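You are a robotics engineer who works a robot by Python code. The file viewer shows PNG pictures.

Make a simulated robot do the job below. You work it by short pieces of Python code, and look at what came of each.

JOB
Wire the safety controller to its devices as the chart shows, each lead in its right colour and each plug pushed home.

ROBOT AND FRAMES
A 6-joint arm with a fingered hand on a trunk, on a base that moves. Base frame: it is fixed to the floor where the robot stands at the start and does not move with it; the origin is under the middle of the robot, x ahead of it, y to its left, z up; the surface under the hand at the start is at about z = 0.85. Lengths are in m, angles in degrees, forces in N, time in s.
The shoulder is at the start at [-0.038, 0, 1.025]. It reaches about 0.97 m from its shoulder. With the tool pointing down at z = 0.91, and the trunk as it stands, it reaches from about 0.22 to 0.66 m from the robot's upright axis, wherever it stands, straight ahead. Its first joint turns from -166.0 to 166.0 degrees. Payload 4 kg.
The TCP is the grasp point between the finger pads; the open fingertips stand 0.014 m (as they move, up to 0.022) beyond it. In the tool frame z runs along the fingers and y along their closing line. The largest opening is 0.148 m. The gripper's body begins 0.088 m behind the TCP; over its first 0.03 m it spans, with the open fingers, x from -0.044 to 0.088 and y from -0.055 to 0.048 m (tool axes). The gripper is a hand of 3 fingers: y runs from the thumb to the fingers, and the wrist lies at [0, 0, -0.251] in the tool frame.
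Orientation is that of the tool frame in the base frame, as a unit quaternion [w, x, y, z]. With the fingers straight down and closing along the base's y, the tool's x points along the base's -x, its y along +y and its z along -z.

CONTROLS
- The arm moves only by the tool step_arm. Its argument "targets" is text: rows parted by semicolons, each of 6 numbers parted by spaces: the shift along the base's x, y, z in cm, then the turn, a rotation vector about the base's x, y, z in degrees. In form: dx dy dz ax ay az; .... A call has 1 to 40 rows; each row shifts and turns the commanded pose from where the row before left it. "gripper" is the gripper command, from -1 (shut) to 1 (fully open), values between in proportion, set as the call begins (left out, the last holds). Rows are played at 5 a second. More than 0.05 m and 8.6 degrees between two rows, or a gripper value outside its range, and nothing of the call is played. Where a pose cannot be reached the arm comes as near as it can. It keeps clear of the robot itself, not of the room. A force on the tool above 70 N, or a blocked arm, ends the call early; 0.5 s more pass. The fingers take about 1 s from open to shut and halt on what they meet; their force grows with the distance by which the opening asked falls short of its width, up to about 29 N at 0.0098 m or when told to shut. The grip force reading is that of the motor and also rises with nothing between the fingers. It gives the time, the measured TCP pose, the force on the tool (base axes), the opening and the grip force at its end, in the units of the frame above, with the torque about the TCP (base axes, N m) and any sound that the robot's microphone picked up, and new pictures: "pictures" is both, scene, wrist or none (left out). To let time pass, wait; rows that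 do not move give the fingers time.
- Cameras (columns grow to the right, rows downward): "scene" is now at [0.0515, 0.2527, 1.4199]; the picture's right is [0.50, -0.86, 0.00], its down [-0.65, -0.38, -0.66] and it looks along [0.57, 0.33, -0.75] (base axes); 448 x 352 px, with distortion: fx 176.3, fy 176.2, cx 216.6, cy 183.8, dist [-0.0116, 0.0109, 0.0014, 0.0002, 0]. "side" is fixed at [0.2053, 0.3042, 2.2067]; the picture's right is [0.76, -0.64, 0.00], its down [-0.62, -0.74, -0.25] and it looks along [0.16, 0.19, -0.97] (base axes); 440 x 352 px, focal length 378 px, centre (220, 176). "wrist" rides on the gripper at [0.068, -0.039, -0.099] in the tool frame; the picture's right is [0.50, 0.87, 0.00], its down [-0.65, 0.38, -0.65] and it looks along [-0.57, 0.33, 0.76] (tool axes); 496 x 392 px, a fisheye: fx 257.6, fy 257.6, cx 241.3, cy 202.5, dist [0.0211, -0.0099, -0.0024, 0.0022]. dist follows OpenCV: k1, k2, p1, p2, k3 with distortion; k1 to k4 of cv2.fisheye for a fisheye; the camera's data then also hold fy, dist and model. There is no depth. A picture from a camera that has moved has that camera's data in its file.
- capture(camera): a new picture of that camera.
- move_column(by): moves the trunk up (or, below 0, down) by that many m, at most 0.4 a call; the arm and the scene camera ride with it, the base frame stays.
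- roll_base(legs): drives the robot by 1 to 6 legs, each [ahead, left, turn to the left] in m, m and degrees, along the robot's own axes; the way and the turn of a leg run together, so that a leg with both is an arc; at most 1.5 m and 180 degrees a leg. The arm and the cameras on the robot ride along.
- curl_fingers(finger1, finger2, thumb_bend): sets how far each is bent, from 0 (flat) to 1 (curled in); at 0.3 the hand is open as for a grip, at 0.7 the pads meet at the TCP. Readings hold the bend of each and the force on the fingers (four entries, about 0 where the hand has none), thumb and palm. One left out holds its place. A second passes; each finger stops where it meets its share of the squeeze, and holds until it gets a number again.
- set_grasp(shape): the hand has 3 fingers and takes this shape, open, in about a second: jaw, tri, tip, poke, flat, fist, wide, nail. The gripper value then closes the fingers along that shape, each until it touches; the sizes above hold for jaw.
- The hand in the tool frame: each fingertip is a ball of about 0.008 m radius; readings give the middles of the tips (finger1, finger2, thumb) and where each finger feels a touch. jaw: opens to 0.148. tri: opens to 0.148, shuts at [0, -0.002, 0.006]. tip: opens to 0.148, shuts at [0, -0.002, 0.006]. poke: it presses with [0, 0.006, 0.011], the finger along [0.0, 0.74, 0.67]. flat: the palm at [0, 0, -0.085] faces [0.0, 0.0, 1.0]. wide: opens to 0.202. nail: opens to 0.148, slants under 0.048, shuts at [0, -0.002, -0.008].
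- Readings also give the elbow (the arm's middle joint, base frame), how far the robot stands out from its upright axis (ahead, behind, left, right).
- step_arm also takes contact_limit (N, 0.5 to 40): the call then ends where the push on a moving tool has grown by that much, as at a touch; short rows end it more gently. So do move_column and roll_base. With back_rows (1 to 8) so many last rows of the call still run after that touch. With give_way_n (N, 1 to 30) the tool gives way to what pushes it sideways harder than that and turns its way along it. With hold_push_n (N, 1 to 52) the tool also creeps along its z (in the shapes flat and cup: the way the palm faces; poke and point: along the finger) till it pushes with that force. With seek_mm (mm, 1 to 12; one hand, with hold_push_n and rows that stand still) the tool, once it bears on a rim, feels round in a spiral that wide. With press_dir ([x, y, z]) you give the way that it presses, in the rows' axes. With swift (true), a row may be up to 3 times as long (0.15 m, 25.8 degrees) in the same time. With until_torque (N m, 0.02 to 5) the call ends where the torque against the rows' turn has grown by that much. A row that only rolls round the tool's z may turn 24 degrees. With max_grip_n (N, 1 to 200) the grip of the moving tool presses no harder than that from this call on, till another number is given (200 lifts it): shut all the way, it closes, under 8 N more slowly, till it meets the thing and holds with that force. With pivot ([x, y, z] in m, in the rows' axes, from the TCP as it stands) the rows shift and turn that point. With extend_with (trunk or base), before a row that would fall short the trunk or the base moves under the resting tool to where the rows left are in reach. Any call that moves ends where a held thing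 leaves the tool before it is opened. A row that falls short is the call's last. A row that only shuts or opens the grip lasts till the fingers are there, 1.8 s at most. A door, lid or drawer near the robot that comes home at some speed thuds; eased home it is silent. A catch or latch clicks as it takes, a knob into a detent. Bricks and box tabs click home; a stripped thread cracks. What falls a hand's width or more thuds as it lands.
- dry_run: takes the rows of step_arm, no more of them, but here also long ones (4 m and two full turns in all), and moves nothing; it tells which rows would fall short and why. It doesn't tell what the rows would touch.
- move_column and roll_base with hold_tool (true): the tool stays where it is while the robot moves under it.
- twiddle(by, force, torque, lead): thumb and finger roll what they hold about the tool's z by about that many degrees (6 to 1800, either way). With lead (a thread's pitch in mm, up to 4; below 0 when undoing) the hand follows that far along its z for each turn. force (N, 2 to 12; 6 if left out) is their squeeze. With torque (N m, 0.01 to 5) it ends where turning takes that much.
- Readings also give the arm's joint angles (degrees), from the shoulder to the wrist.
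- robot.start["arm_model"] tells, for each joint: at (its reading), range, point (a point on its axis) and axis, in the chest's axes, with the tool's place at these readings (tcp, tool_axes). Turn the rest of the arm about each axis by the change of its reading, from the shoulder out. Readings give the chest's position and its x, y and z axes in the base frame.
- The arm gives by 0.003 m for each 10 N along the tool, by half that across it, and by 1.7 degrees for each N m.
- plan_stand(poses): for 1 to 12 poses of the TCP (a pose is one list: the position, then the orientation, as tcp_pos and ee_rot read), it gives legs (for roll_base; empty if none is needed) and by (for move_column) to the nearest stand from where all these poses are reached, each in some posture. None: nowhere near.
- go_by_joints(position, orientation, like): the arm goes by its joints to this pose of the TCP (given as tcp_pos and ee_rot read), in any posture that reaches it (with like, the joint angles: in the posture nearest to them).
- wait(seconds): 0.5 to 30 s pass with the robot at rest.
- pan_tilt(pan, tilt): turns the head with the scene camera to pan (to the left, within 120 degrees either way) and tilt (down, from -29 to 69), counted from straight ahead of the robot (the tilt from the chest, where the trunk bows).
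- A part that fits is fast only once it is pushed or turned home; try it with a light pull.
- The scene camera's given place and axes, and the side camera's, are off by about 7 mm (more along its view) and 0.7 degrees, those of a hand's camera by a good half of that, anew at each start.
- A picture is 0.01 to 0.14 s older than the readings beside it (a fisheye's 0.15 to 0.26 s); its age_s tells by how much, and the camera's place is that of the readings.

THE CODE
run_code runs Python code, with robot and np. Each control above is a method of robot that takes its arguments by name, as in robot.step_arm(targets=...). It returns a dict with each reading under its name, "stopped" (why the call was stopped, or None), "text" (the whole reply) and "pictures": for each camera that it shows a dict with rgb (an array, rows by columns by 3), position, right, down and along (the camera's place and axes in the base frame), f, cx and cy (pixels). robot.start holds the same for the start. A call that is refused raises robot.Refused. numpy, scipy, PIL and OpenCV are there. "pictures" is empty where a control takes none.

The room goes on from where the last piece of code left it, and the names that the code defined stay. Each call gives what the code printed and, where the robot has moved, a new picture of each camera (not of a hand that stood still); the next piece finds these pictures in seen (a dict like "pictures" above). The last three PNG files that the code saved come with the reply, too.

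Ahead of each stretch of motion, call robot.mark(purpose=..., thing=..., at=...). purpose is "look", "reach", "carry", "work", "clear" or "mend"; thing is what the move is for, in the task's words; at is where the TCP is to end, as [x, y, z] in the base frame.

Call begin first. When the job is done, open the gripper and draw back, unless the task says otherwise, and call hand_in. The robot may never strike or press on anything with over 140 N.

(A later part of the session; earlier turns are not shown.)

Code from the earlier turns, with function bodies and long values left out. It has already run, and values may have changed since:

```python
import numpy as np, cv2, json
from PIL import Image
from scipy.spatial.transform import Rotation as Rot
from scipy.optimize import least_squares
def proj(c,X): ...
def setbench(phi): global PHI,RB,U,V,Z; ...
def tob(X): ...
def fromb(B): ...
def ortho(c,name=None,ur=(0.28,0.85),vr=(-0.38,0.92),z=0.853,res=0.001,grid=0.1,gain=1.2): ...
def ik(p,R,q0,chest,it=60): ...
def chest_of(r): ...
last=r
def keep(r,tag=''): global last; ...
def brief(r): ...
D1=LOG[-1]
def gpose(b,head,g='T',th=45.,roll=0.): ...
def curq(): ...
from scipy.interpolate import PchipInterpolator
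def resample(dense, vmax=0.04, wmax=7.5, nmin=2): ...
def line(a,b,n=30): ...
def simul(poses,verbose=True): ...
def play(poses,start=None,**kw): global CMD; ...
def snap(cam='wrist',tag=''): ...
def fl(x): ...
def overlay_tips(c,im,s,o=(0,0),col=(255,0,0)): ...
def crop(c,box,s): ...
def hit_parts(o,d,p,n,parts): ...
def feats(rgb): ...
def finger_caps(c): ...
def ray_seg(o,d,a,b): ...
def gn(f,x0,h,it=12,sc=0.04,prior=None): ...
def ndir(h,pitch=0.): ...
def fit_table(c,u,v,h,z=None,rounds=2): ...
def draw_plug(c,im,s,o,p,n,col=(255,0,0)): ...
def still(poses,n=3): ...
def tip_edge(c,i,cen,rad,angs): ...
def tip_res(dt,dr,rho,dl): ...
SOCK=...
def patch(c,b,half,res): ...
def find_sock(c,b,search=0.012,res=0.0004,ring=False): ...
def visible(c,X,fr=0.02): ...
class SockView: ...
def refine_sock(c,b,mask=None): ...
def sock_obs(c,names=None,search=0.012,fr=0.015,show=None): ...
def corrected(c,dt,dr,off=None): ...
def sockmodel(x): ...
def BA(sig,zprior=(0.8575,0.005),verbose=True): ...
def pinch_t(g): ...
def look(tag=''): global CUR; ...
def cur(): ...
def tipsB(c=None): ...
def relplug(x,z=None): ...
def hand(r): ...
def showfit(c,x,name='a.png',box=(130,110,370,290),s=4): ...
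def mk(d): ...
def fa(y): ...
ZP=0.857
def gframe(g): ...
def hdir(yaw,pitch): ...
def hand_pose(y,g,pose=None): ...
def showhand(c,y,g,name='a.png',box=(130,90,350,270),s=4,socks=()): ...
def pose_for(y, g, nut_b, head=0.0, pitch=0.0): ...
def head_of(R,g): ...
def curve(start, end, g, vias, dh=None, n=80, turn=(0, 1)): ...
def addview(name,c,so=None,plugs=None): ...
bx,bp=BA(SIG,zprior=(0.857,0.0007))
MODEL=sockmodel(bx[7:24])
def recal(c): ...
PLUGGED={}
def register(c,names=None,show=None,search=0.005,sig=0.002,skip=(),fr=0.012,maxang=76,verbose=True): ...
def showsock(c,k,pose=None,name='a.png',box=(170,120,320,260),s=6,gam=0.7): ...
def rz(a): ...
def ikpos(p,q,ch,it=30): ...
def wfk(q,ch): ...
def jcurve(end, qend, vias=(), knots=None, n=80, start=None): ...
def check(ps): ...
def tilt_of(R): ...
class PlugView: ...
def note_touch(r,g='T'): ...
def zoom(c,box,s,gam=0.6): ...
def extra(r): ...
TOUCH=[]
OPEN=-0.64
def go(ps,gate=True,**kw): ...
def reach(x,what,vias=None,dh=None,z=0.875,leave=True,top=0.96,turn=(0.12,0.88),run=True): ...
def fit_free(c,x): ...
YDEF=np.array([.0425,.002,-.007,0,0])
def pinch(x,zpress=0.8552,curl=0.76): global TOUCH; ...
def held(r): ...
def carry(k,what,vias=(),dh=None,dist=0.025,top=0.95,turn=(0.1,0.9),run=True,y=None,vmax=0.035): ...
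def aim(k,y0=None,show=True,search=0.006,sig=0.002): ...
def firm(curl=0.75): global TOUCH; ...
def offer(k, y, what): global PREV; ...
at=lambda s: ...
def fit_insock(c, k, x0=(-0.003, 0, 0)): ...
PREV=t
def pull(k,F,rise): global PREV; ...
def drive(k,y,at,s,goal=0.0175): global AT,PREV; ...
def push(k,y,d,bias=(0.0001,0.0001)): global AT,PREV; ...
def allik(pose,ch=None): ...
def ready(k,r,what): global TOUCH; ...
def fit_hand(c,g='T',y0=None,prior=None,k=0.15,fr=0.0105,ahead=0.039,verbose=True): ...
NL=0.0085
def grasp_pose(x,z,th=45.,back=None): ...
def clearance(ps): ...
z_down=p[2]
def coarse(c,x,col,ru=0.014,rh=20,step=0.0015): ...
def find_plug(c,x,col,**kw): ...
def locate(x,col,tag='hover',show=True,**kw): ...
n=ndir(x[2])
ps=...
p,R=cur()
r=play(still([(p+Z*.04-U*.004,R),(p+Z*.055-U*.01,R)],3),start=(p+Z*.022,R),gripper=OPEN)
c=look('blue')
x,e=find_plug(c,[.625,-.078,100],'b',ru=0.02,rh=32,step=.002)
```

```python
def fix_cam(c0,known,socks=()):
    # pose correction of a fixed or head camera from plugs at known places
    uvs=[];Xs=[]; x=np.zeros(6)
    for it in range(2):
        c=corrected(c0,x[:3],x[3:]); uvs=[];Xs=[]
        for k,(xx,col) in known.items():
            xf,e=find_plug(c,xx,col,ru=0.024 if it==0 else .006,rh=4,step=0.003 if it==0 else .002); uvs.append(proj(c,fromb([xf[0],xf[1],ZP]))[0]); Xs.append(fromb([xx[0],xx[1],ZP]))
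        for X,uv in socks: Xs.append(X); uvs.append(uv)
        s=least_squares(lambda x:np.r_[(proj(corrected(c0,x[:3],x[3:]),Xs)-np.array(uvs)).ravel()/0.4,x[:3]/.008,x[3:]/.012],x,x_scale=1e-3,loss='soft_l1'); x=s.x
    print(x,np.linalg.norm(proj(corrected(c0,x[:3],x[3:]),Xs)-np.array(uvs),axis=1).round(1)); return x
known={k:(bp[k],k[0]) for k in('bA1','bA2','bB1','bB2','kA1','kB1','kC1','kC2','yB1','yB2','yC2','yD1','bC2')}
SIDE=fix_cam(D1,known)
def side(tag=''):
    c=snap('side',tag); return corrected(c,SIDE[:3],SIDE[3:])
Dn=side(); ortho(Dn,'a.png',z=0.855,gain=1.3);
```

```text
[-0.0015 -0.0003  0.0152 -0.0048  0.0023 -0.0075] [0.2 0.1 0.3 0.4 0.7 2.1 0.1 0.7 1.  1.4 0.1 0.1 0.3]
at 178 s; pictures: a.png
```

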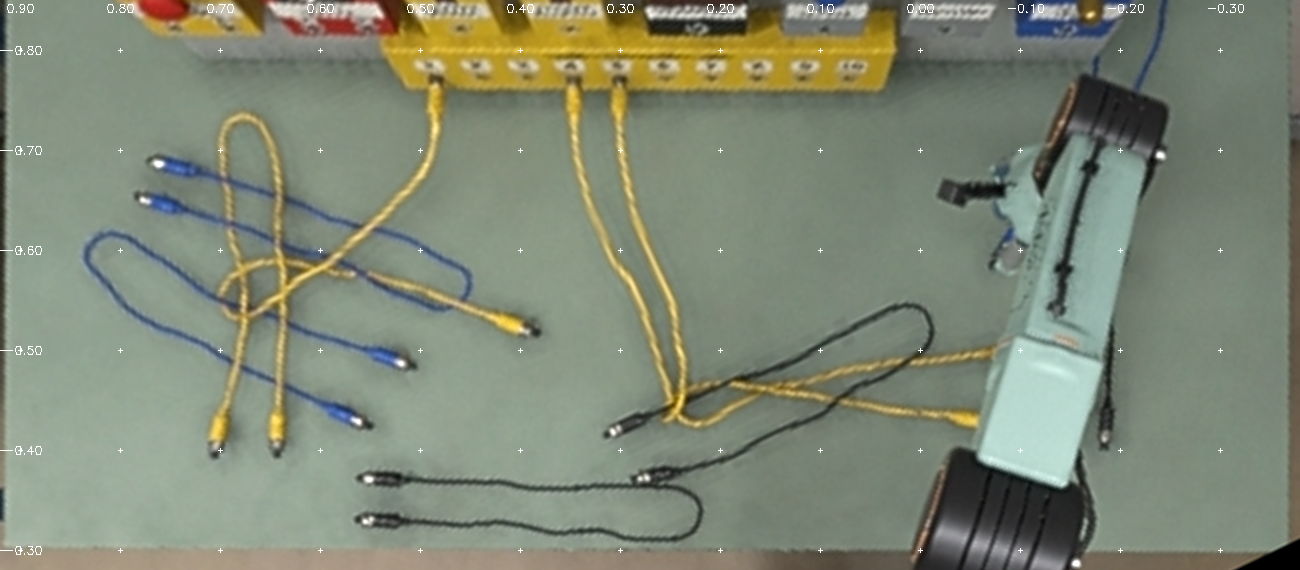

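```python
def rev_pose(x,z,at=-0.0165):
    n=ndir(x[2]); b=tob(fromb([x[0],x[1],0])+n*(.021+at)); return gpose([b[0],b[1],z],x[2]-180,'T')
xb2,e=find_plug(c,[.602,-.133,147],'b'); print(xb2,e)
end=rev_pose(x,0.876); e_=tob(end[0]); p,R=cur()
ps=still(resample(curve((p,R),end,'T',[e_+[-.01,0,.045],e_+[0,0,.03]],dh=174,turn=(0.0,0.6),n=200),vmax=0.02,wmax=8),4); clearance(ps)
robot.mark(purpose="reach",thing="blue lead's plug for port 6",at=fl(rev_pose(x,.857)[0]))
r=go(ps); x=locate(x,'b',ru=0.01,rh=12)
```

```text
[  0.6022  -0.1359 145.3899] 0.018235858582662315
  clearance palm, wrist, camera, thumb [0.073 0.036 0.122 0.127] lowest tcp 0.887
rows 29 endJ [  11.   16.  124. -126.   19.  -33.] margin [145.  85.  23.  38.  35.  97.] min|J6| 18 err 0.0000 wrist umax 0.660
t 184.7 stop None tcpB [ 0.6044 -0.0889  0.8871] F [-0.3 -0.2 -0.4] J [10.5, 15.7, 123.3, -125.5, 19.2, -33.8]
  off [1.3 0.8 0.1] mm [0.02 0.1  0.13] deg
  plug [  0.6054  -0.0858 145.6121] e 0.015 tips rel [[-17.2, 20.0, 18.0], [-18.1, -16.1, 18.6]]
at 185 s; pictures: scene, wrist, side, a.png
```

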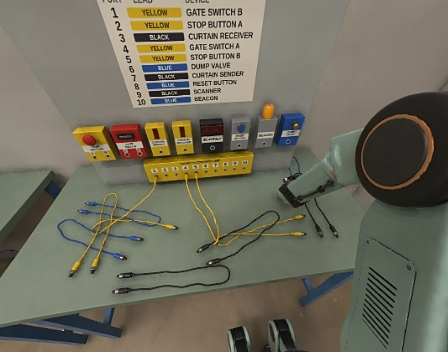

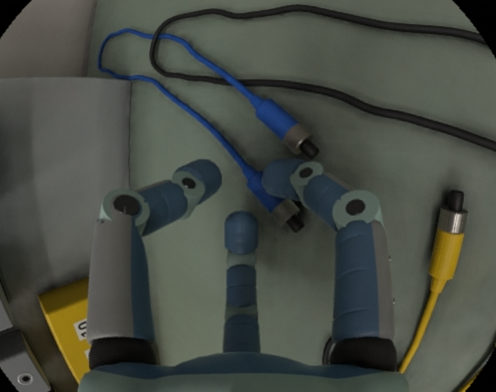

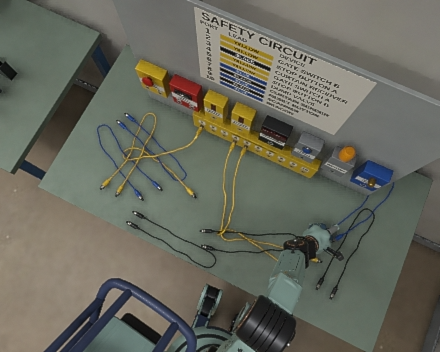

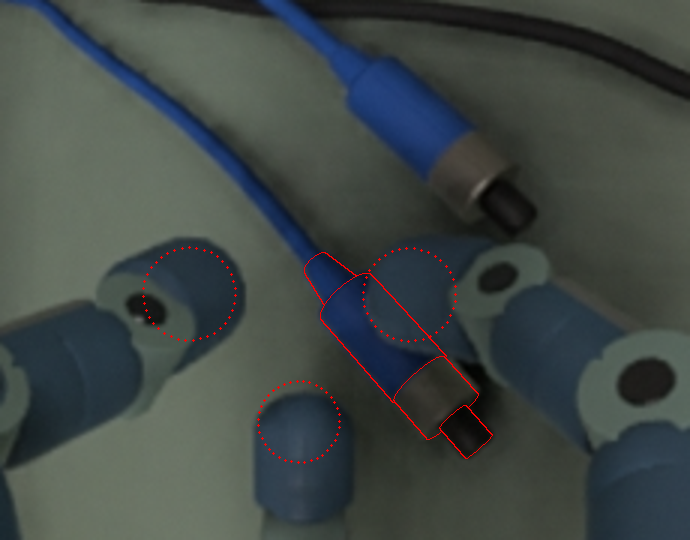

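```python
def pinch_at(end,curl):
    global TOUCH
    p,R=cur(); h=p[2]-end[0][2]
    ps=[((end[0]+(p-end[0])*a)*[1,1,0]+Z*(end[0][2]+h*b),line((p,R),end,11)[int(round(10*(1-a)))][1]) for a,b in((.4,.9),(0,.68),(0,.4),(0,.15),(0,0),(0,0))]
    r=play(ps); f0=r['finger forces'][:2]
    r=keep(robot.curl_fingers(finger1=curl,finger2=curl)); print('  pressed',f0,'stop',r['stopped']); hand(r); TOUCH=[]
    return r
def relay(x,dest,what,via):
    r=pinch_at(rev_pose(x,0.8555),0.70); assert held(r)
    p,R=cur(); b=tob(p); end=rev_pose(dest,0.8615); e=tob(end[0])
    robot.mark(purpose="carry",thing=what,at=fl(end[0]))
    ps=still(resample(curve((p,R),end,'T',[b+[0,.003,.018],via,e+[0,-.004,.012]],turn=(.1,.9)),vmax=0.025,wmax=6),2)
    r=go(ps); hand(r); return r
r=relay(x,[.612,.11,92],"blue lead's plug for port 6",(0.605,0.02,0.892))
c=look('laid'); print(find_plug(c,[.612,.11,92],'b'))
```

```text
t 190.2 stop None tcpB [ 0.6026 -0.0857  0.8694] F [-0.6 -0.7  4.3] J [10.1, 18.0, 123.9, -131.0, 21.2, -27.7]
  off [-0.7 -1.4  2.9] mm [-0.11  0.17  0.05] deg
  pressed [2.3, 2.2] stop None
open 0.0158 grip 4.2 bend [0.65, 0.65, 0.63] ff [4.6, 4.7, 0.0, 0.0, 0.0, 0.1] tips [[0.0139, 0.0056, 0.0083], [-0.0134, 0.0052, 0.0082], [-0.0002, -0.022, 0.0061]] touch [[0.0083, 0.008, 0.0136], [-0.009, 0.009, 0.0128], None] tq [-0.01, -0.02, -0.06]
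rows 14 endJ [-21.  38.  83. -48.  75. -46.] margin [143.  80.  23.  37.  40. 119.] min|J6| 20 err 0.0000 wrist umax 0.606
t 194.7 stop None tcpB [0.6102 0.112  0.8711] F [-0.3  0.5  2.9] J [-21.1, 37.8, 83.7, -47.9, 74.9, -45.8]
  off [-1.7 -0.6 -1.4] mm [-0.33 -0.02  0.09] deg
open 0.0144 grip 4.3 bend [0.65, 0.65, 0.63] ff [5.1, 4.5, 0.0, 0.1, 0.0, 0.0] tips [[0.0122, 0.0048, 0.0097], [-0.0118, 0.0044, 0.0096], [-0.0002, -0.022, 0.0061]] touch [[0.0085, 0.0066, 0.0126], [-0.0075, 0.0057, 0.0106], None] tq [-0.02, -0.01, 0.0]
(array([ 0.6127,  0.1044, 95.1251]), 0.018215182600810256)
at 195 s; pictures: scene, wrist, side
```

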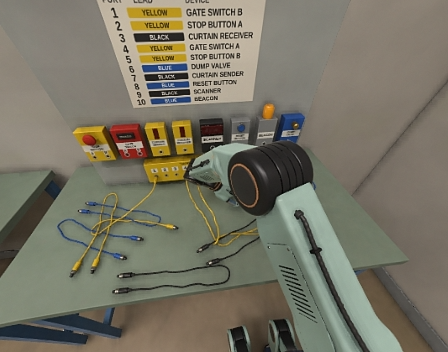

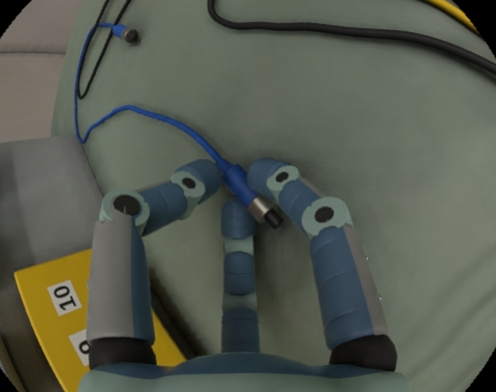

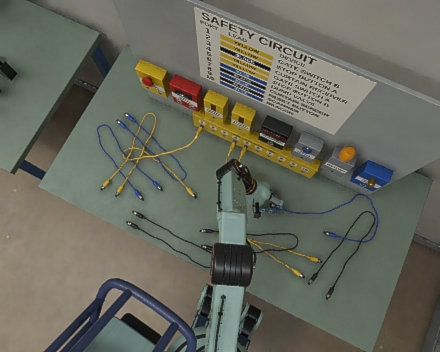

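```python
Dn=side(); ortho(Dn,'a.png',z=0.855,gain=1.3,vr=(-0.38,0.45),res=0.0007,grid=0.05)
xb2,e=find_plug(Dn,[.55,-.15,110],'b',ru=0.04,rh=40,step=.004); print(xb2,e,allik(grasp_pose(xb2,.857)),tob(grasp_pose(xb2,.857)[0]-.251*grasp_pose(xb2,.857)[1][:,2]))
```

```text
[  0.5123  -0.1202 119.1797] 0.02125065803216905 (array([ 35.,  51.,  59.,  24., 103.,  21.]), np.float64(0.0)) [ 0.6074 -0.2904  1.0455]
at 198 s; pictures: a.png
```

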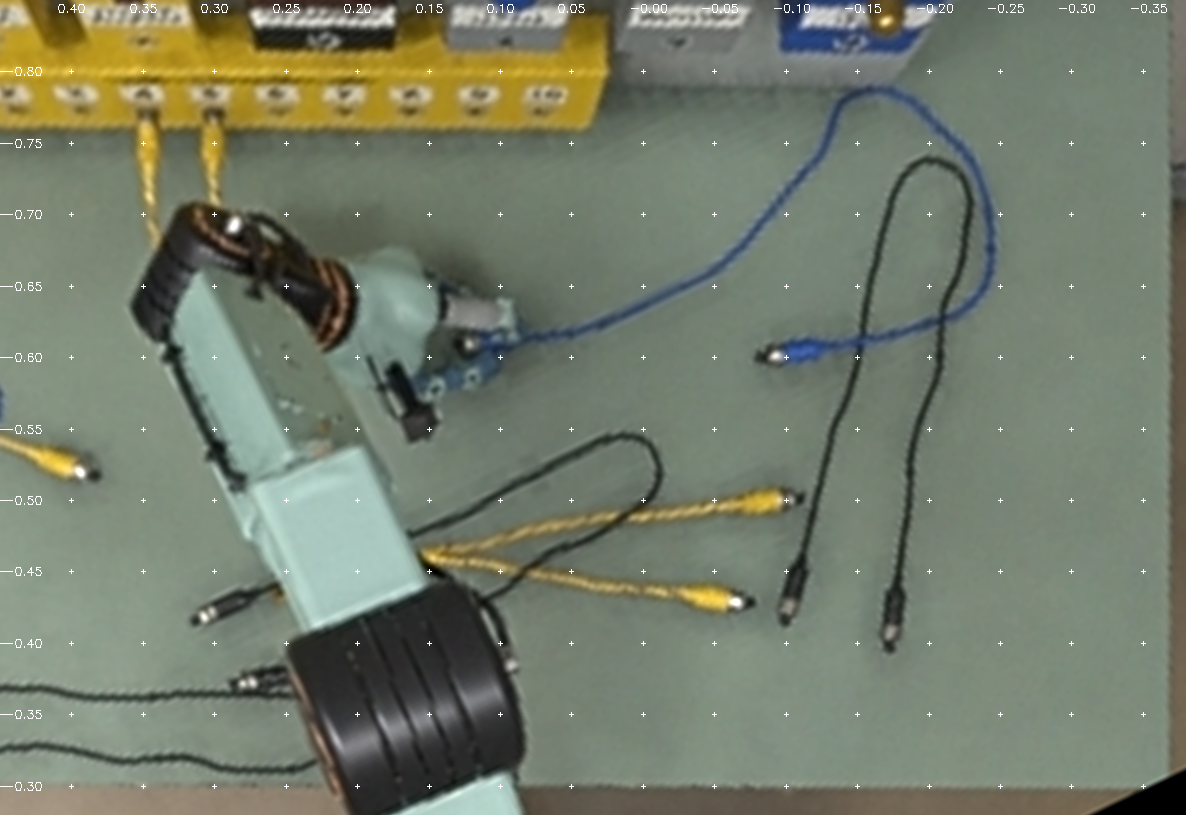

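```python
x0=np.array([0.6127,0.1044,96.]); p,R=cur(); b=tob(p); end=grasp_pose(x0,0.876); e_=tob(end[0]); qe=np.radians(allik(end)[0]); qe,_=ik(*end,qe,chest_of(last)); print(np.degrees(qe))
up1=(p+Z*0.03,R); q0=np.degrees(curq()); dn1=line((p,R),up1,8)
above=(end[0]+Z*0.02,end[1]); qa,_=ik(*above,qe,chest_of(last))
dn2=jcurve(above,qa,vias=[(0.595,0.1,0.925)],knots=[(0.5,0,62,0)],start=up1)
ps=[(p,R)]+still(resample(dn1+dn2[1:]+line(above,end,6)[1:],vmax=0.02,wmax=8),4); clearance(ps)
robot.mark(purpose="reach",thing="blue lead's plug for port 6",at=fl(grasp_pose(x0,.857)[0]))
r=go(ps,gripper=OPEN); x=locate(x0,'b')
```

```text
[17.2342 37.7813 79.7589 44.8431 78.6237 46.9316]
  clearance palm, wrist, camera, thumb [0.073 0.064 0.038 0.132] lowest tcp 0.871
rows 34 endJ [17. 38. 80. 45. 79. 47.] margin [143.  80.  59. 116.  36. 124.] min|J6| 62 err 0.0000 wrist umax 0.633
t 205.5 stop None tcpB [0.6155 0.0863 0.8851] F [-0.5  0.   0. ] J [17.3, 38.2, 79.1, 44.6, 78.8, 47.2]
  off [ 1.  -0.7 -1.9] mm [-0.24  0.14  0.07] deg
  plug [  0.6119   0.1033 101.4118] e 0.028 tips rel [[-43.4, -17.6, 15.7], [-39.8, 18.0, 16.9]]
at 206 s; pictures: scene, wrist, side, a.png
```

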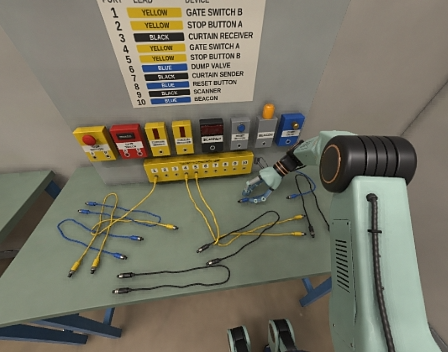

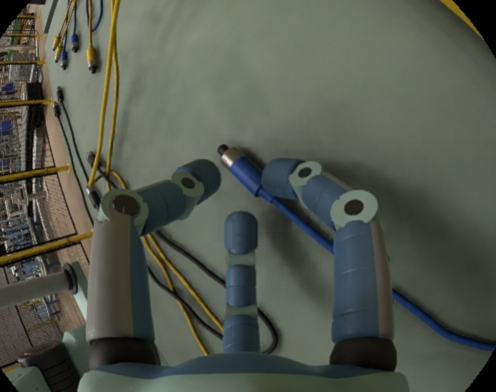

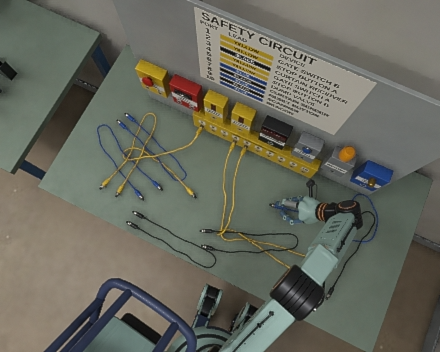

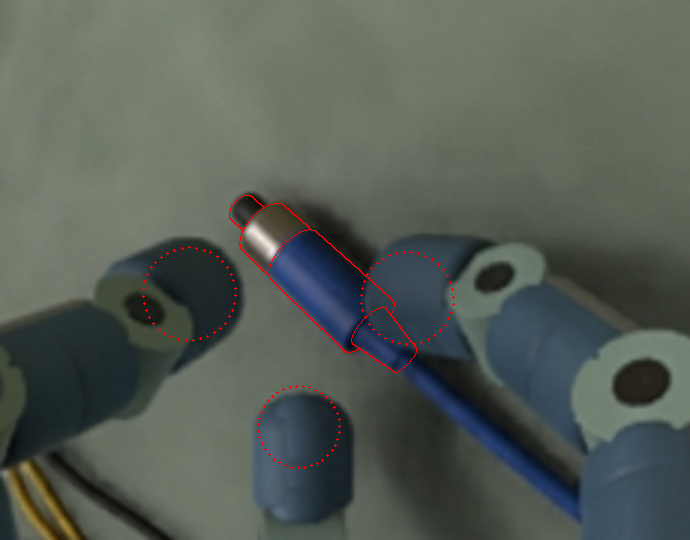

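```python
def branch(pose,sign,ch=None):
    q,e=allik(pose,ch); w=lambda a:(a+180)%360-180
    if q[3]*sign<0: q[3:]=[w(q[3]+180),-q[4],w(q[5]+180)]
    q,e=ik(*pose,np.radians(q),ch or chest_of(last)); return q
def jcurve(end,qend,vias=(),knots=None,n=120,start=None,turn=(0,1)):
    ch=chest_of(last); start=start or cur(); q0=curq()
    if np.linalg.norm(start[0]-cur()[0])>1e-4 or abs(q0[4])>0.3:
        for pp in line(cur(),start,6): q0,_=ik(pp[0],pp[1],q0,ch,it=6)
    pts=np.array([tob(start[0])]+[np.array(v,float) for v in vias]+[tob(end[0])]); s=np.r_[0,np.cumsum(np.linalg.norm(np.diff(pts,axis=0),axis=1)+1e-6)]; s/=s[-1]; f=PchipInterpolator(s,pts)
    K=np.array([[0,*np.degrees(q0[3:])]]+list(knots or [])+[[1,*np.degrees(qend[3:])]]); g=PchipInterpolator(K[:,0],np.radians(K[:,1:])); q=q0.copy(); out=[]
    for t in np.linspace(0,1,n):
        q[3:]=g(np.clip((t-turn[0])/(turn[1]-turn[0]),0,1)); q=ikpos(fromb(f(t)),q,ch); out.append((fromb(f(t)),wfk(q,ch)[1]))
    e0=Rot.from_matrix(start[1]@out[0][1].T).as_rotvec(); e1=Rot.from_matrix(end[1]@out[-1][1].T).as_rotvec()
    return [(p,Rot.from_rotvec(e0*(1-t)+e1*t).as_matrix()@R) for (p,R),t in zip(out,np.linspace(0,1,n))]
def attitude(ps,step=3):
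    G=gframe('T'); print('  head/pitch/roll',[(int(head_of(R,'T')),int(np.degrees(np.arcsin((R@G[:,0])[2]))),int(np.degrees(np.arcsin((R@G[:,1])[2])))) for p,R in ps[::step]])
def jcarry(k,what,vias=(),sign=None,dist=0.025,run=True,knots=None,lift=0.022,pre=(-0.035,0,0.015),vmax=0.035):
    p,R=cur(); end=pose_for(YDEF,'T',SOCK[k]+[-dist-NL,0,0.001]); e=tob(end[0]); sign=sign or np.sign(curq()[3]); qe=branch(end,sign); up1=(p+Z*lift,R)
    dn=line((p,R),up1,8)+jcurve(end,qe,list(vias)+[e+pre],knots=knots,start=up1)[1:]
    ps=still(resample(dn,vmax=vmax,wmax=6.5),4); clearance(ps); attitude(ps)
    if not run: simul(ps); return ps
    robot.mark(purpose="carry",thing=what,at=fl(end[0]))
    r=go(ps); hand(r); note_touch(r); return r
x[2]=100.; r=pinch(x); assert held(r)
r=jcarry('p6',"blue lead's plug for port 6",vias=[(0.615,0.15,0.935)])
def ready(k,r):
    for n_ in(0.76,0.77,0.78):
        if min(r['finger forces'][:2])>=6.3: break
        r=firm(n_); r=keep(robot.wait(seconds=0.5)); note_touch(r)
    return aim(k),r
y,r=ready('p6',r)
```

```text
t 211.0 stop None tcpB [0.6148 0.0842 0.8689] F [ 0.  -0.2  4.8] J [17.0, 41.1, 76.6, 43.2, 80.3, 44.6]
  off [-0.2 -1.8  2.7] mm [ 0.17 -0.07 -0.13] deg
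  pressed [1.7, 2.4] stop None
open 0.0129 grip 2.6 bend [0.7, 0.7, 0.63] ff [2.5, 2.8, 0.0, 0.0, 0.0, 0.1] tips [[0.0104, 0.004, 0.0041], [-0.0088, 0.0043, 0.0039], [-0.0002, -0.022, 0.0061]] touch [[0.0047, 0.005, 0.0064], [-0.003, 0.0046, 0.0061], None] tq [-0.04, 0.04, -0.02]
  clearance palm, wrist, camera, thumb [0.067 0.051 0.035 0.049] lowest tcp 0.881
  head/pitch/roll [(99, 0, 0), (82, -3, 0), (64, -5, -1), (45, -5, -1), (27, -3, -1), (8, -1, 0), (0, 0, 0), (0, 0, 0)]
rows 22 endJ [-22.  19. 109.  85. -18. 109.] margin [142.  78.  32.  79.  34.  63.] min|J6| 1 err 0.0000 wrist umax 0.645
t 217.3 stop None tcpB [0.6774 0.2507 0.9254] F [ 0.1 -0.8 -0.6] J [-21.5, 19.0, 109.0, 84.3, -18.0, 108.7]
  off [-0.2 -1.   2.4] mm [ 0.07 -0.05  0.18] deg
open 0.0128 grip 2.5 bend [0.7, 0.7, 0.63] ff [2.4, 2.7, 0.0, 0.1, 0.0, 0.0] tips [[0.0104, 0.004, 0.0041], [-0.0088, 0.0043, 0.0039], [-0.0002, -0.022, 0.0061]] touch [[0.0042, 0.0052, 0.0062], [-0.0037, 0.0041, 0.0072], None] tq [0.0, 0.0, -0.01]
open 0.009 grip 6.9 bend [0.71, 0.71, 0.63] ff [6.7, 6.4, 0.0, 0.0, 0.1, 0.1] tips [[0.009, 0.0014, 0.003], [-0.0077, 0.0011, 0.0035], [-0.0002, -0.022, 0.0061]] touch [[0.0043, 0.0023, 0.006], [-0.0033, 0.0009, 0.0075], None] tq [0.04, 0.03, -0.01]
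  panel shift [-2.3  2.2  0. ] {'p6': 0.1, 'p7': 0.2, 'send': 0.1}
  in hand: nut [43.5  2.4 -2.3] yaw,pitch [3.8 8.4] ahead of touch 39.0 axis off touch [ 0.4 -1.2] tip [51.9  3.  -1.1] e 0.026
  tip-socket [-24.    0.6   9.7] dir [0.987 0.069 0.148]
at 220 s; pictures: scene, wrist, side, a.png
```

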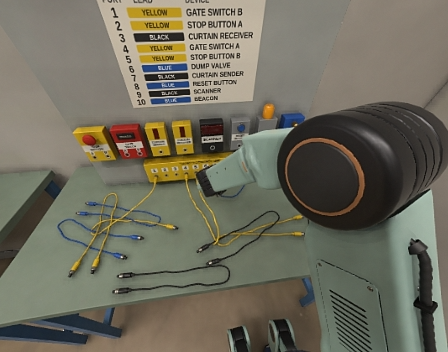

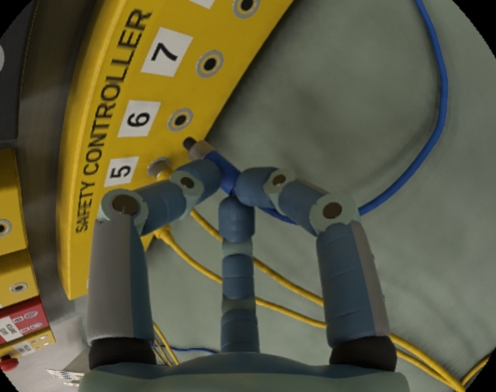

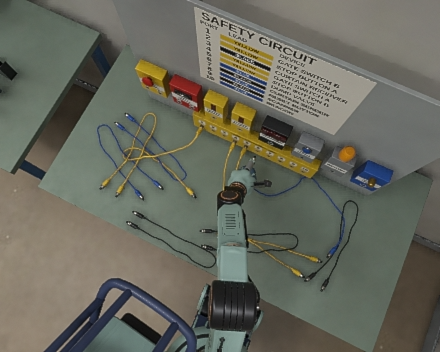

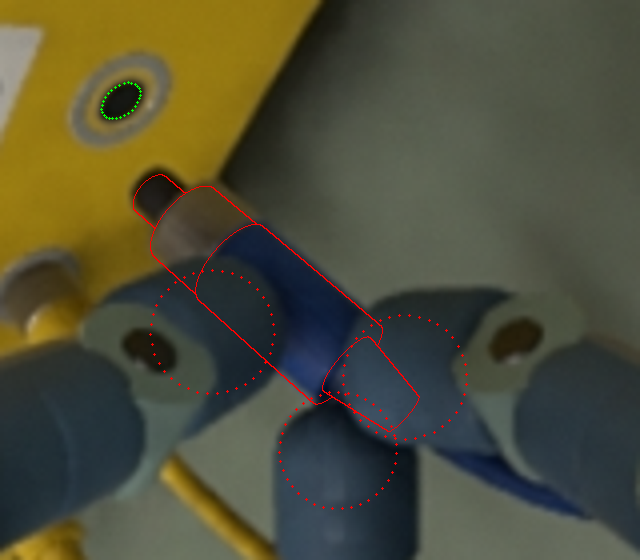

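```python
d=offer('p6',y,'blue plug into port 6')
```

```text
rows 9 endJ [-21.  23.  96. 129. -24.  66.] margin [142.  95.  39.  35.  91.  68.] min|J6| 18 err 0.0000 wrist umax 0.550
t 222.3 stop None tcpB [0.6997 0.2544 0.9216] F [ 0.5 -0.4  0.4] J [-21.2, 23.4, 96.5, 129.5, -23.9, 66.0]
  off [ 0.5  0.1 -1.3] mm [0.11 0.08 0.07] deg
  panel shift [-1.5  1.4  0.4] {'p7': 0.0}
  tip-socket [-1.1  1.  -3. ] F [-0.2 -0.1  0.4]
at 223 s; pictures: scene, wrist, side, a.png
```

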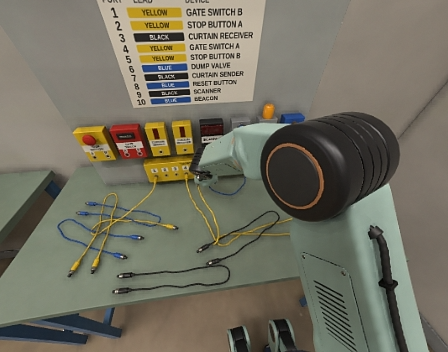

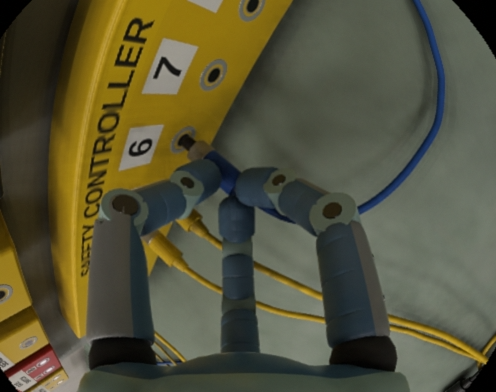

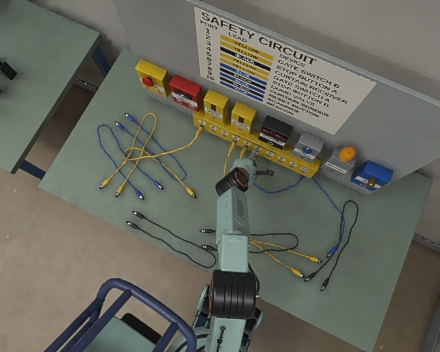

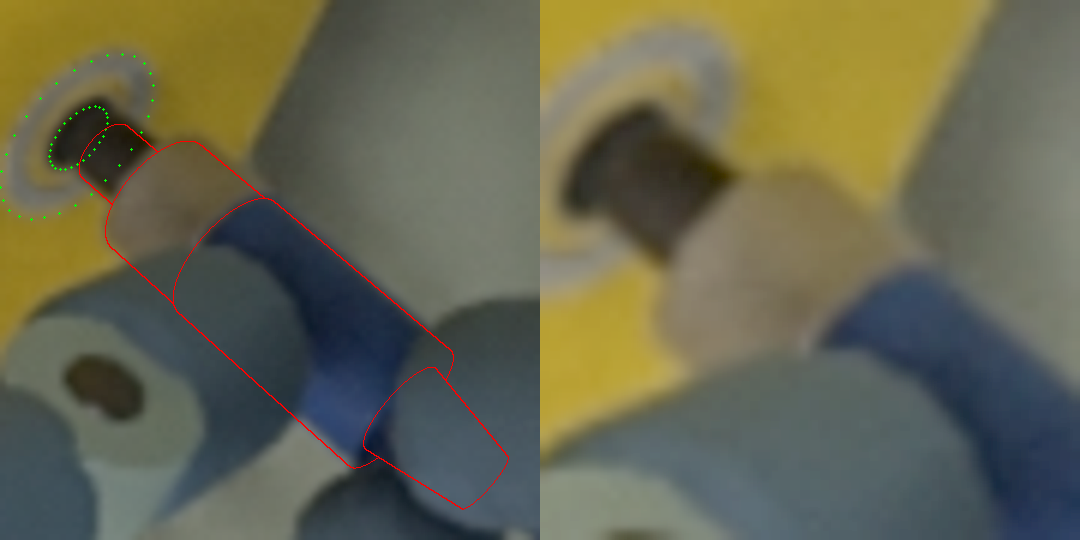

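```python
def register(c,names=None,show=None,search=0.005,sig=0.002,skip=(),fr=0.012,maxang=76,verbose=True,target=None):
    o={}
    for k in(names or SOCK):
        if k in skip or k in PLUGGED or (target and k==target[0]): continue
        X=fromb(SOCK[k]); d=X-c['position']; ang=np.degrees(np.arccos(d@U/np.linalg.norm(d)))
        if ang>maxang or np.linalg.norm(d)>0.42 or not visible(c,X,fr): continue
        b,s=find_sock(c,SOCK[k],search,ring=(k=='scan')); b,e=refine_sock(c,b)
        if s>16 and e<0.025 and np.abs(b-SOCK[k]).max()<search+0.001: o[k]=(b,s,proj(c,fromb(b))[0],e)
    d0=SOCK['p5']-MODEL['p5']
    def solve_():
        while True:
            X=np.array([MODEL[k] for k in o]); uv=np.array([v[2] for v in o.values()]); w=np.array([0.3 if np.linalg.norm(fromb(x_)-c['position'])<0.2 else 0.6 for x_ in X])[:,None]
            d=least_squares(lambda d:np.r_[((proj(c,fromb(X+d))-uv)/w).ravel(),(d-d0)/sig],d0,x_scale=1e-3,loss='soft_l1').x
            er=np.linalg.norm(proj(c,fromb(X+d))-uv,axis=1)
            if er.max()<1.3 or len(o)<2: return d,er
            o.pop(list(o)[er.argmax()])
    d,er=solve_() if o else (d0,[])
    if target:
        k,pn,nn=target; mask=[(pn-nn*.03,pn-nn*.006,0.0092),(pn,pn+nn*.006,0.0052)]+[(a,b,0.0105) for a,b in finger_caps(c)]
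        b,e=refine_sock(c,MODEL[k]+d,mask=mask)
        if e<0.025 and np.abs(b-MODEL[k]-d).max()<0.004: o[k]=(b,50,proj(c,fromb(b))[0],e); d,er=solve_()
    for k in SOCK: SOCK[k]=MODEL[k]+d
    if verbose: print('  panel shift',(d*1e3).round(1),{k:float(e.round(1)) for k,e in zip(o,er)})
    return o
def recheck(k,y,c=None,refit=True):
    c=c or look('offer '+k); register(c,target=(k,*hand_pose(y,'T')))
    y2=y
    if refit:
        # only the small in-picture shift is refitted; depth and pitch stay
        G=gframe('T'); pose=lambda y:(c['tcp']+c['R']@G@y[:3],c['R']@G@hdir(y[3],y[4])); p,n=pose(y); v=p-c['position']; v/=np.linalg.norm(v); s=np.cross(n,v); s/=np.linalg.norm(s); sg=G.T@c['R'].T@s
        def mod(x):
            tail=y[:3]-hdir(y[3],y[4])*.038; nut=y[:3]+sg*x[0]; d=nut-tail-sg*x[1]; d/=np.linalg.norm(d); return np.r_[nut+d*x[2],np.degrees(np.arctan2(d[1],d[0])),np.degrees(np.arcsin(d[2]))]
        pv=PlugView(c,p,n,margin=0.004,fr=0.0105,xr=(-0.04,-0.004)); x,e=gn(lambda x:np.r_[pv.res(*pose(mod(x))),np.repeat(x/0.002*0.03,25)],[0,0,0],[2e-4]*3); y2=mod(x); print('  refit',(x*1e3).round(1),'e %.3f'%e)
    pn,nn=hand_pose(y2,'T'); d=tob(pn+nn*NL)-SOCK[k]; print('  tip-socket',(d*1e3).round(1),tob(nn).round(3))
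    uv=np.round(proj(c,fromb(SOCK[k]))[0]).astype(int); a,b=uv-[22,24]
    Image.fromarray(np.hstack([showsock(c,k,(pn,nn),None,box=(a,b,a+90,b+90),s=6),zoom(c,(a+4,b+6,a+58,b+60),10)])).save('a.png')
    return y2,d
def offer(k,y,what):
    robot.mark(purpose="work",thing=what,at=fl(pose_for(y,'T',SOCK[k])[0]))
    a=pose_for(y,'T',SOCK[k]+[-0.0065-NL,0,0]); b=pose_for(y,'T',SOCK[k]+[-0.002-NL,0,0])
    r=go(still(resample(line(cur(),a,10)+[b],vmax=0.006,wmax=2.5),3)); note_touch(r); print('  F',tob(r['mean force']).round(1))
    return recheck(k,y)
y2,d=recheck('p6',y)
```

```text
panel shift [-0.3  1.7 -1.1] {'p7': 0.2, 'p6': 0.2}
  refit [ 0.2  0.1 -0.1] e 0.031
  tip-socket [-2.4  1.  -1.3] [1.    0.003 0.001]
at 226 s; pictures: a.png
```

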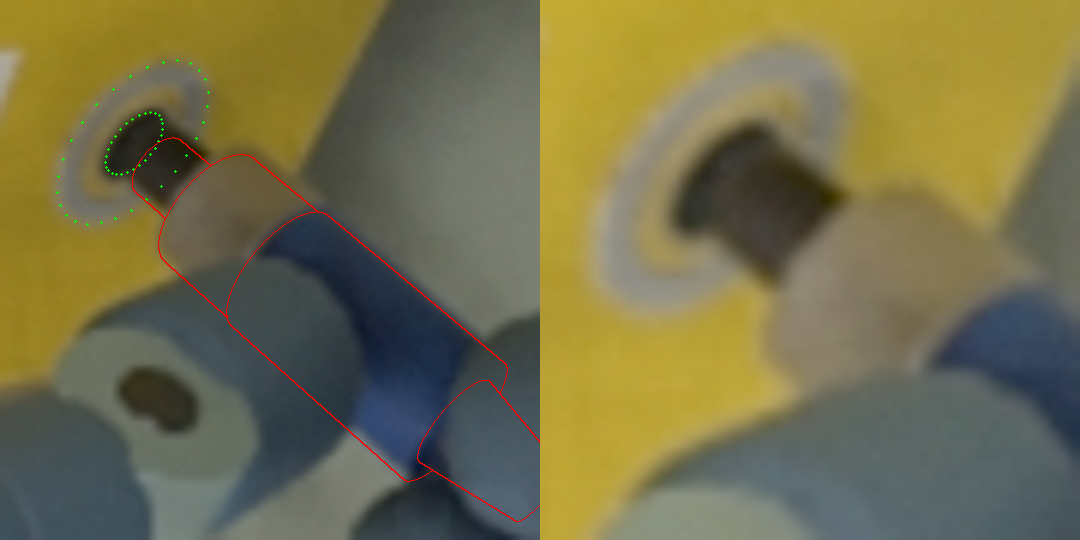

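```python
d=np.array([-0.0024,0.0004,-0.001]); ok=push('p6',y2,d); print(ok)
if ok: PLUGGED['p6']='bC'
```

```text
t 230.6 stop None tcpB [0.7052 0.2531 0.9238] F [-7.7  0.2 -0.5] J [-21.0, 23.9, 94.9, 132.0, -24.6, 63.3]
  off [-3.7 -1.2  1.1] mm [ 0.13  0.28 -0.19] deg
  entry force [-8.   0.3 -0.3] [10.3, 8.9] gap 6.6 [-4.7  9.1] e 0.026
  NOT ENTERING
False
at 231 s; pictures: scene, wrist, side, a.png
```

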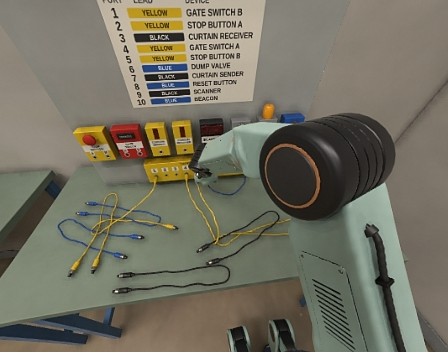

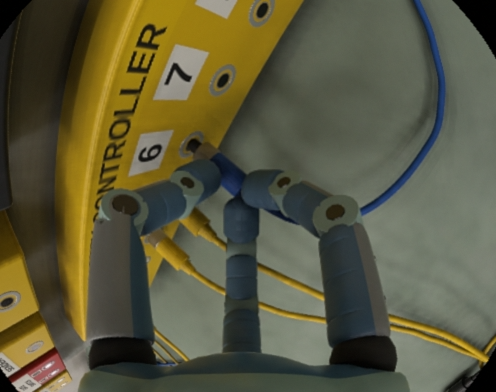

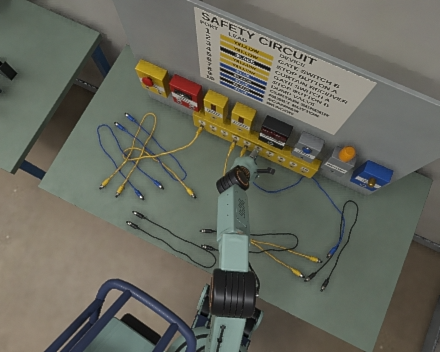

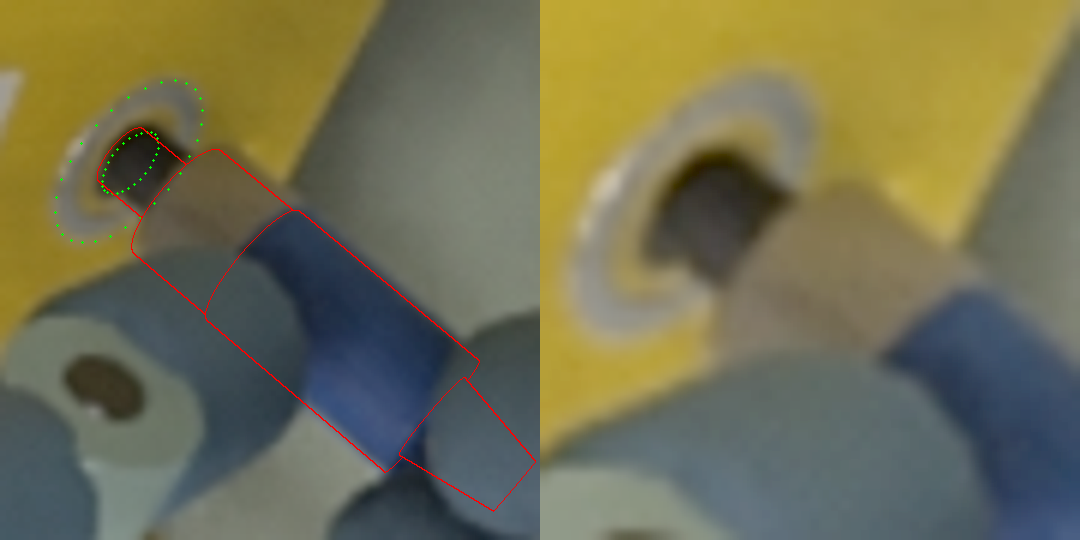

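```python
def fit_onface(c,k,gap=0.008,touch=None):
    t=c['tcp']+c['R']@(np.array(last['touch'][:2]).mean(0) if touch is None else touch)
    def pose(x): n=ndir(x[2],x[3]); return fromb(SOCK[k]+[0,x[0],x[1]])-n*gap,n
    def pri(x): p,n=pose(x); w=t-p; w=tob(w-n*(w@n)); return np.repeat(w[1:]/0.001*0.03,25)
    n0=tob(fromb(SOCK[k])-t); x=np.array([0,0,np.degrees(n0[1]/n0[0]),np.degrees(n0[2]/n0[0])])
    for mg in(0.005,0.004):
        pv=PlugView(c,*pose(x),margin=mg,fr=0.0105,xr=(-0.04,-0.003)); x,e=gn(lambda x:np.r_[pv.res(*pose(x)),pri(x)],x,[2e-4,2e-4,.7,1.2],it=20)
    return x,e,pose(x)
c=look('rim'); register(c,target=('p6',*hand_pose(y2,'T')))
for gap in(0.0075,0.008,0.0085):
    x_,e,po=fit_onface(c,'p6',gap); print(gap,x_[:2]*1e3,x_[2:],e)
x_,e,po=fit_onface(c,'p6',0.008); showsock(c,'p6',po,'a.png',box=(170,118,260,208),s=8); print(tob(c['tcp']+c['R']@np.array(last['touch'][:2]).mean(0))-SOCK['p6'])
```

```text
panel shift [-0.8  1.3 -0. ] {'p7': 0.1, 'p8': 0.3, 'p6': 0.7}
0.0075 [ 1.2174 -1.9429] [-0.0903  0.7891] 0.027125357638002813
0.008 [ 0.8397 -1.1334] [0.0327 0.853 ] 0.026631125470600075
0.0085 [ 0.5351 -0.3907] [0.3528 0.7344] 0.026301492882521434
[-0.0457 -0.001  -0.0006]
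at 234 s; pictures: a.png
```

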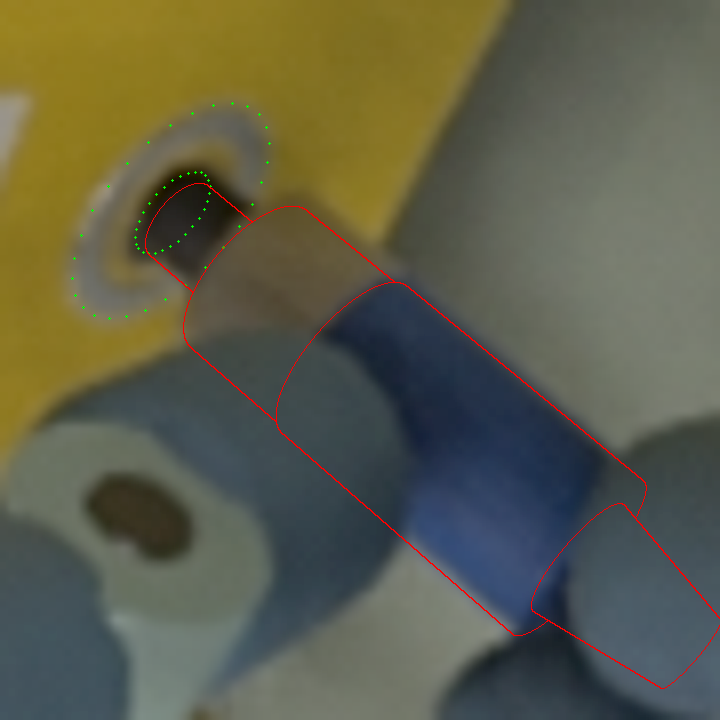

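```python
def entry_state(k,r):
    c=look('entry'); register(c,skip=[k],verbose=False); x_,e,po=fit_insock(c,k,(-0.006,0,0)); print('  entry force',tob(r['mean force']).round(1),r['finger forces'][:2],'gap %.1f'%(-x_[0]*1e3),x_[1:].round(1),'e %.3f'%e)
    uv=np.round(proj(c,fromb(SOCK[k]))[0]).astype(int); a,b=uv-[22,24]
    Image.fromarray(np.hstack([showsock(c,k,po,None,box=(a,b,a+90,b+90),s=5),zoom(c,(a+4,b+6,a+49,b+51),10)])).save('a.png')
    return x_
def wiggle(k,shift=(0,0),rad=0.0012,s0=0.0016):
    global PREV,AT
    at0=AT[0]; sh=fromb([0,*shift]); at=lambda s:(at0(s)[0]+sh,at0(s)[1]); c0=at(s0)
    ps=[at0(0.003),(c0[0]-U*0.001,c0[1]),c0]+[(c0[0]+rad*(V*np.cos(a)+Z*np.sin(a)),c0[1]) for a in np.radians(np.arange(-45,316,45))]+[at(0.003),at(0.0045),at(.006),at(.006),at(.006)]
    r=play(ps,start=PREV); PREV=ps[-1]; AT=(at,0.006); return entry_state(k,r)
x_=wiggle('p6',(0.0006,-0.0006))
```

```text
t 241.0 stop None tcpB [0.7064 0.2541 0.9252] F [-6.7  0.2 -0.2] J [-20.9, 24.1, 94.5, 132.3, -24.6, 62.8]
  off [-2.5 -0.8  3.1] mm [0.   0.29 0.2 ] deg
  entry force [-6.5  0.7 -0.5] [9.8, 10.0] gap 4.1 [-6.3  8. ] e 0.030
at 242 s; pictures: scene, wrist, side, a.png
```

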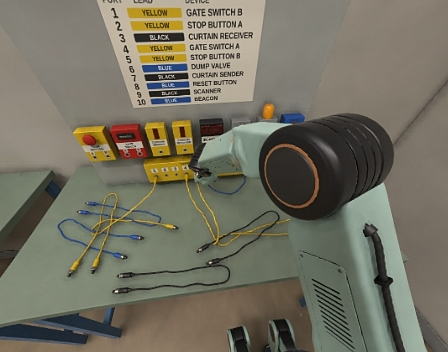

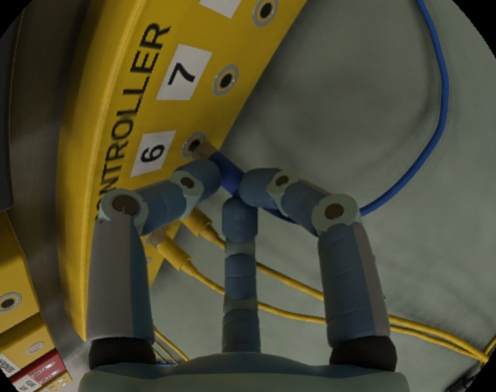

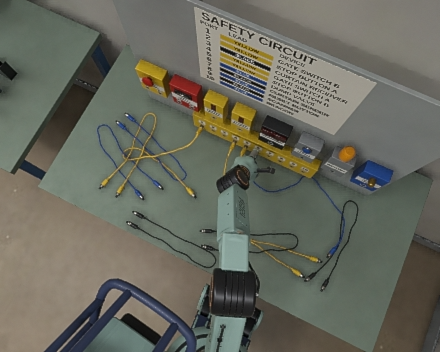

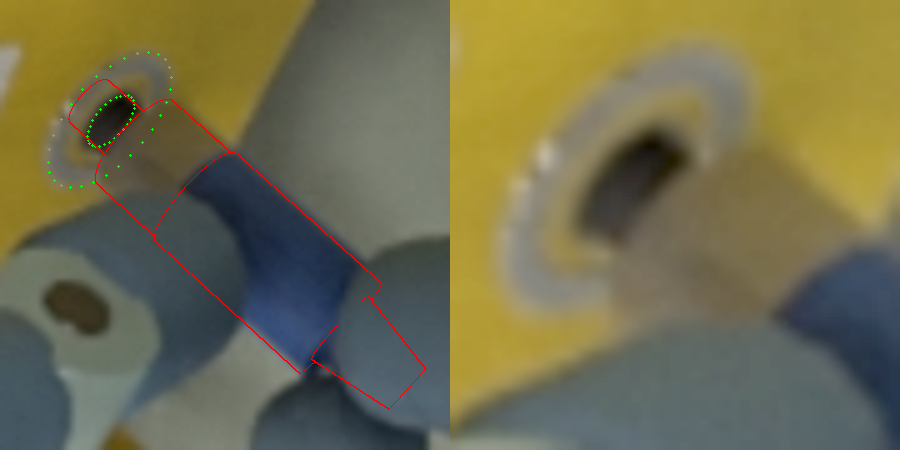

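```python
p,R=cur(); print('tail',(tob(p+R@np.array(last['touch'][:2]).mean(0))-SOCK['p6'])*1e3)
ok=drive('p6',y2,AT[0],0.006); print(ok)
if ok: PLUGGED['p6']='bC'
Dn=side(); ortho(Dn,'b.png',z=0.855,gain=1.3,vr=(-0.38,0.45),res=0.0008,grid=0.05);
```

```text
tail [-43.5631   1.3076  -0.0918]
t 243.8 stop None tcpB [0.7144 0.2542 0.9287] F [-12.8  -0.5   0.4] J [-20.7, 25.0, 92.1, 135.2, -25.7, 59.6]
  off [-6.  -0.7  3.7] mm [-0.11  0.35  0.07] deg
  push 12.8 N snap [12.3, 10.2]
  TROUBLE None
False
at 244 s; pictures: scene, wrist, side, b.png
```

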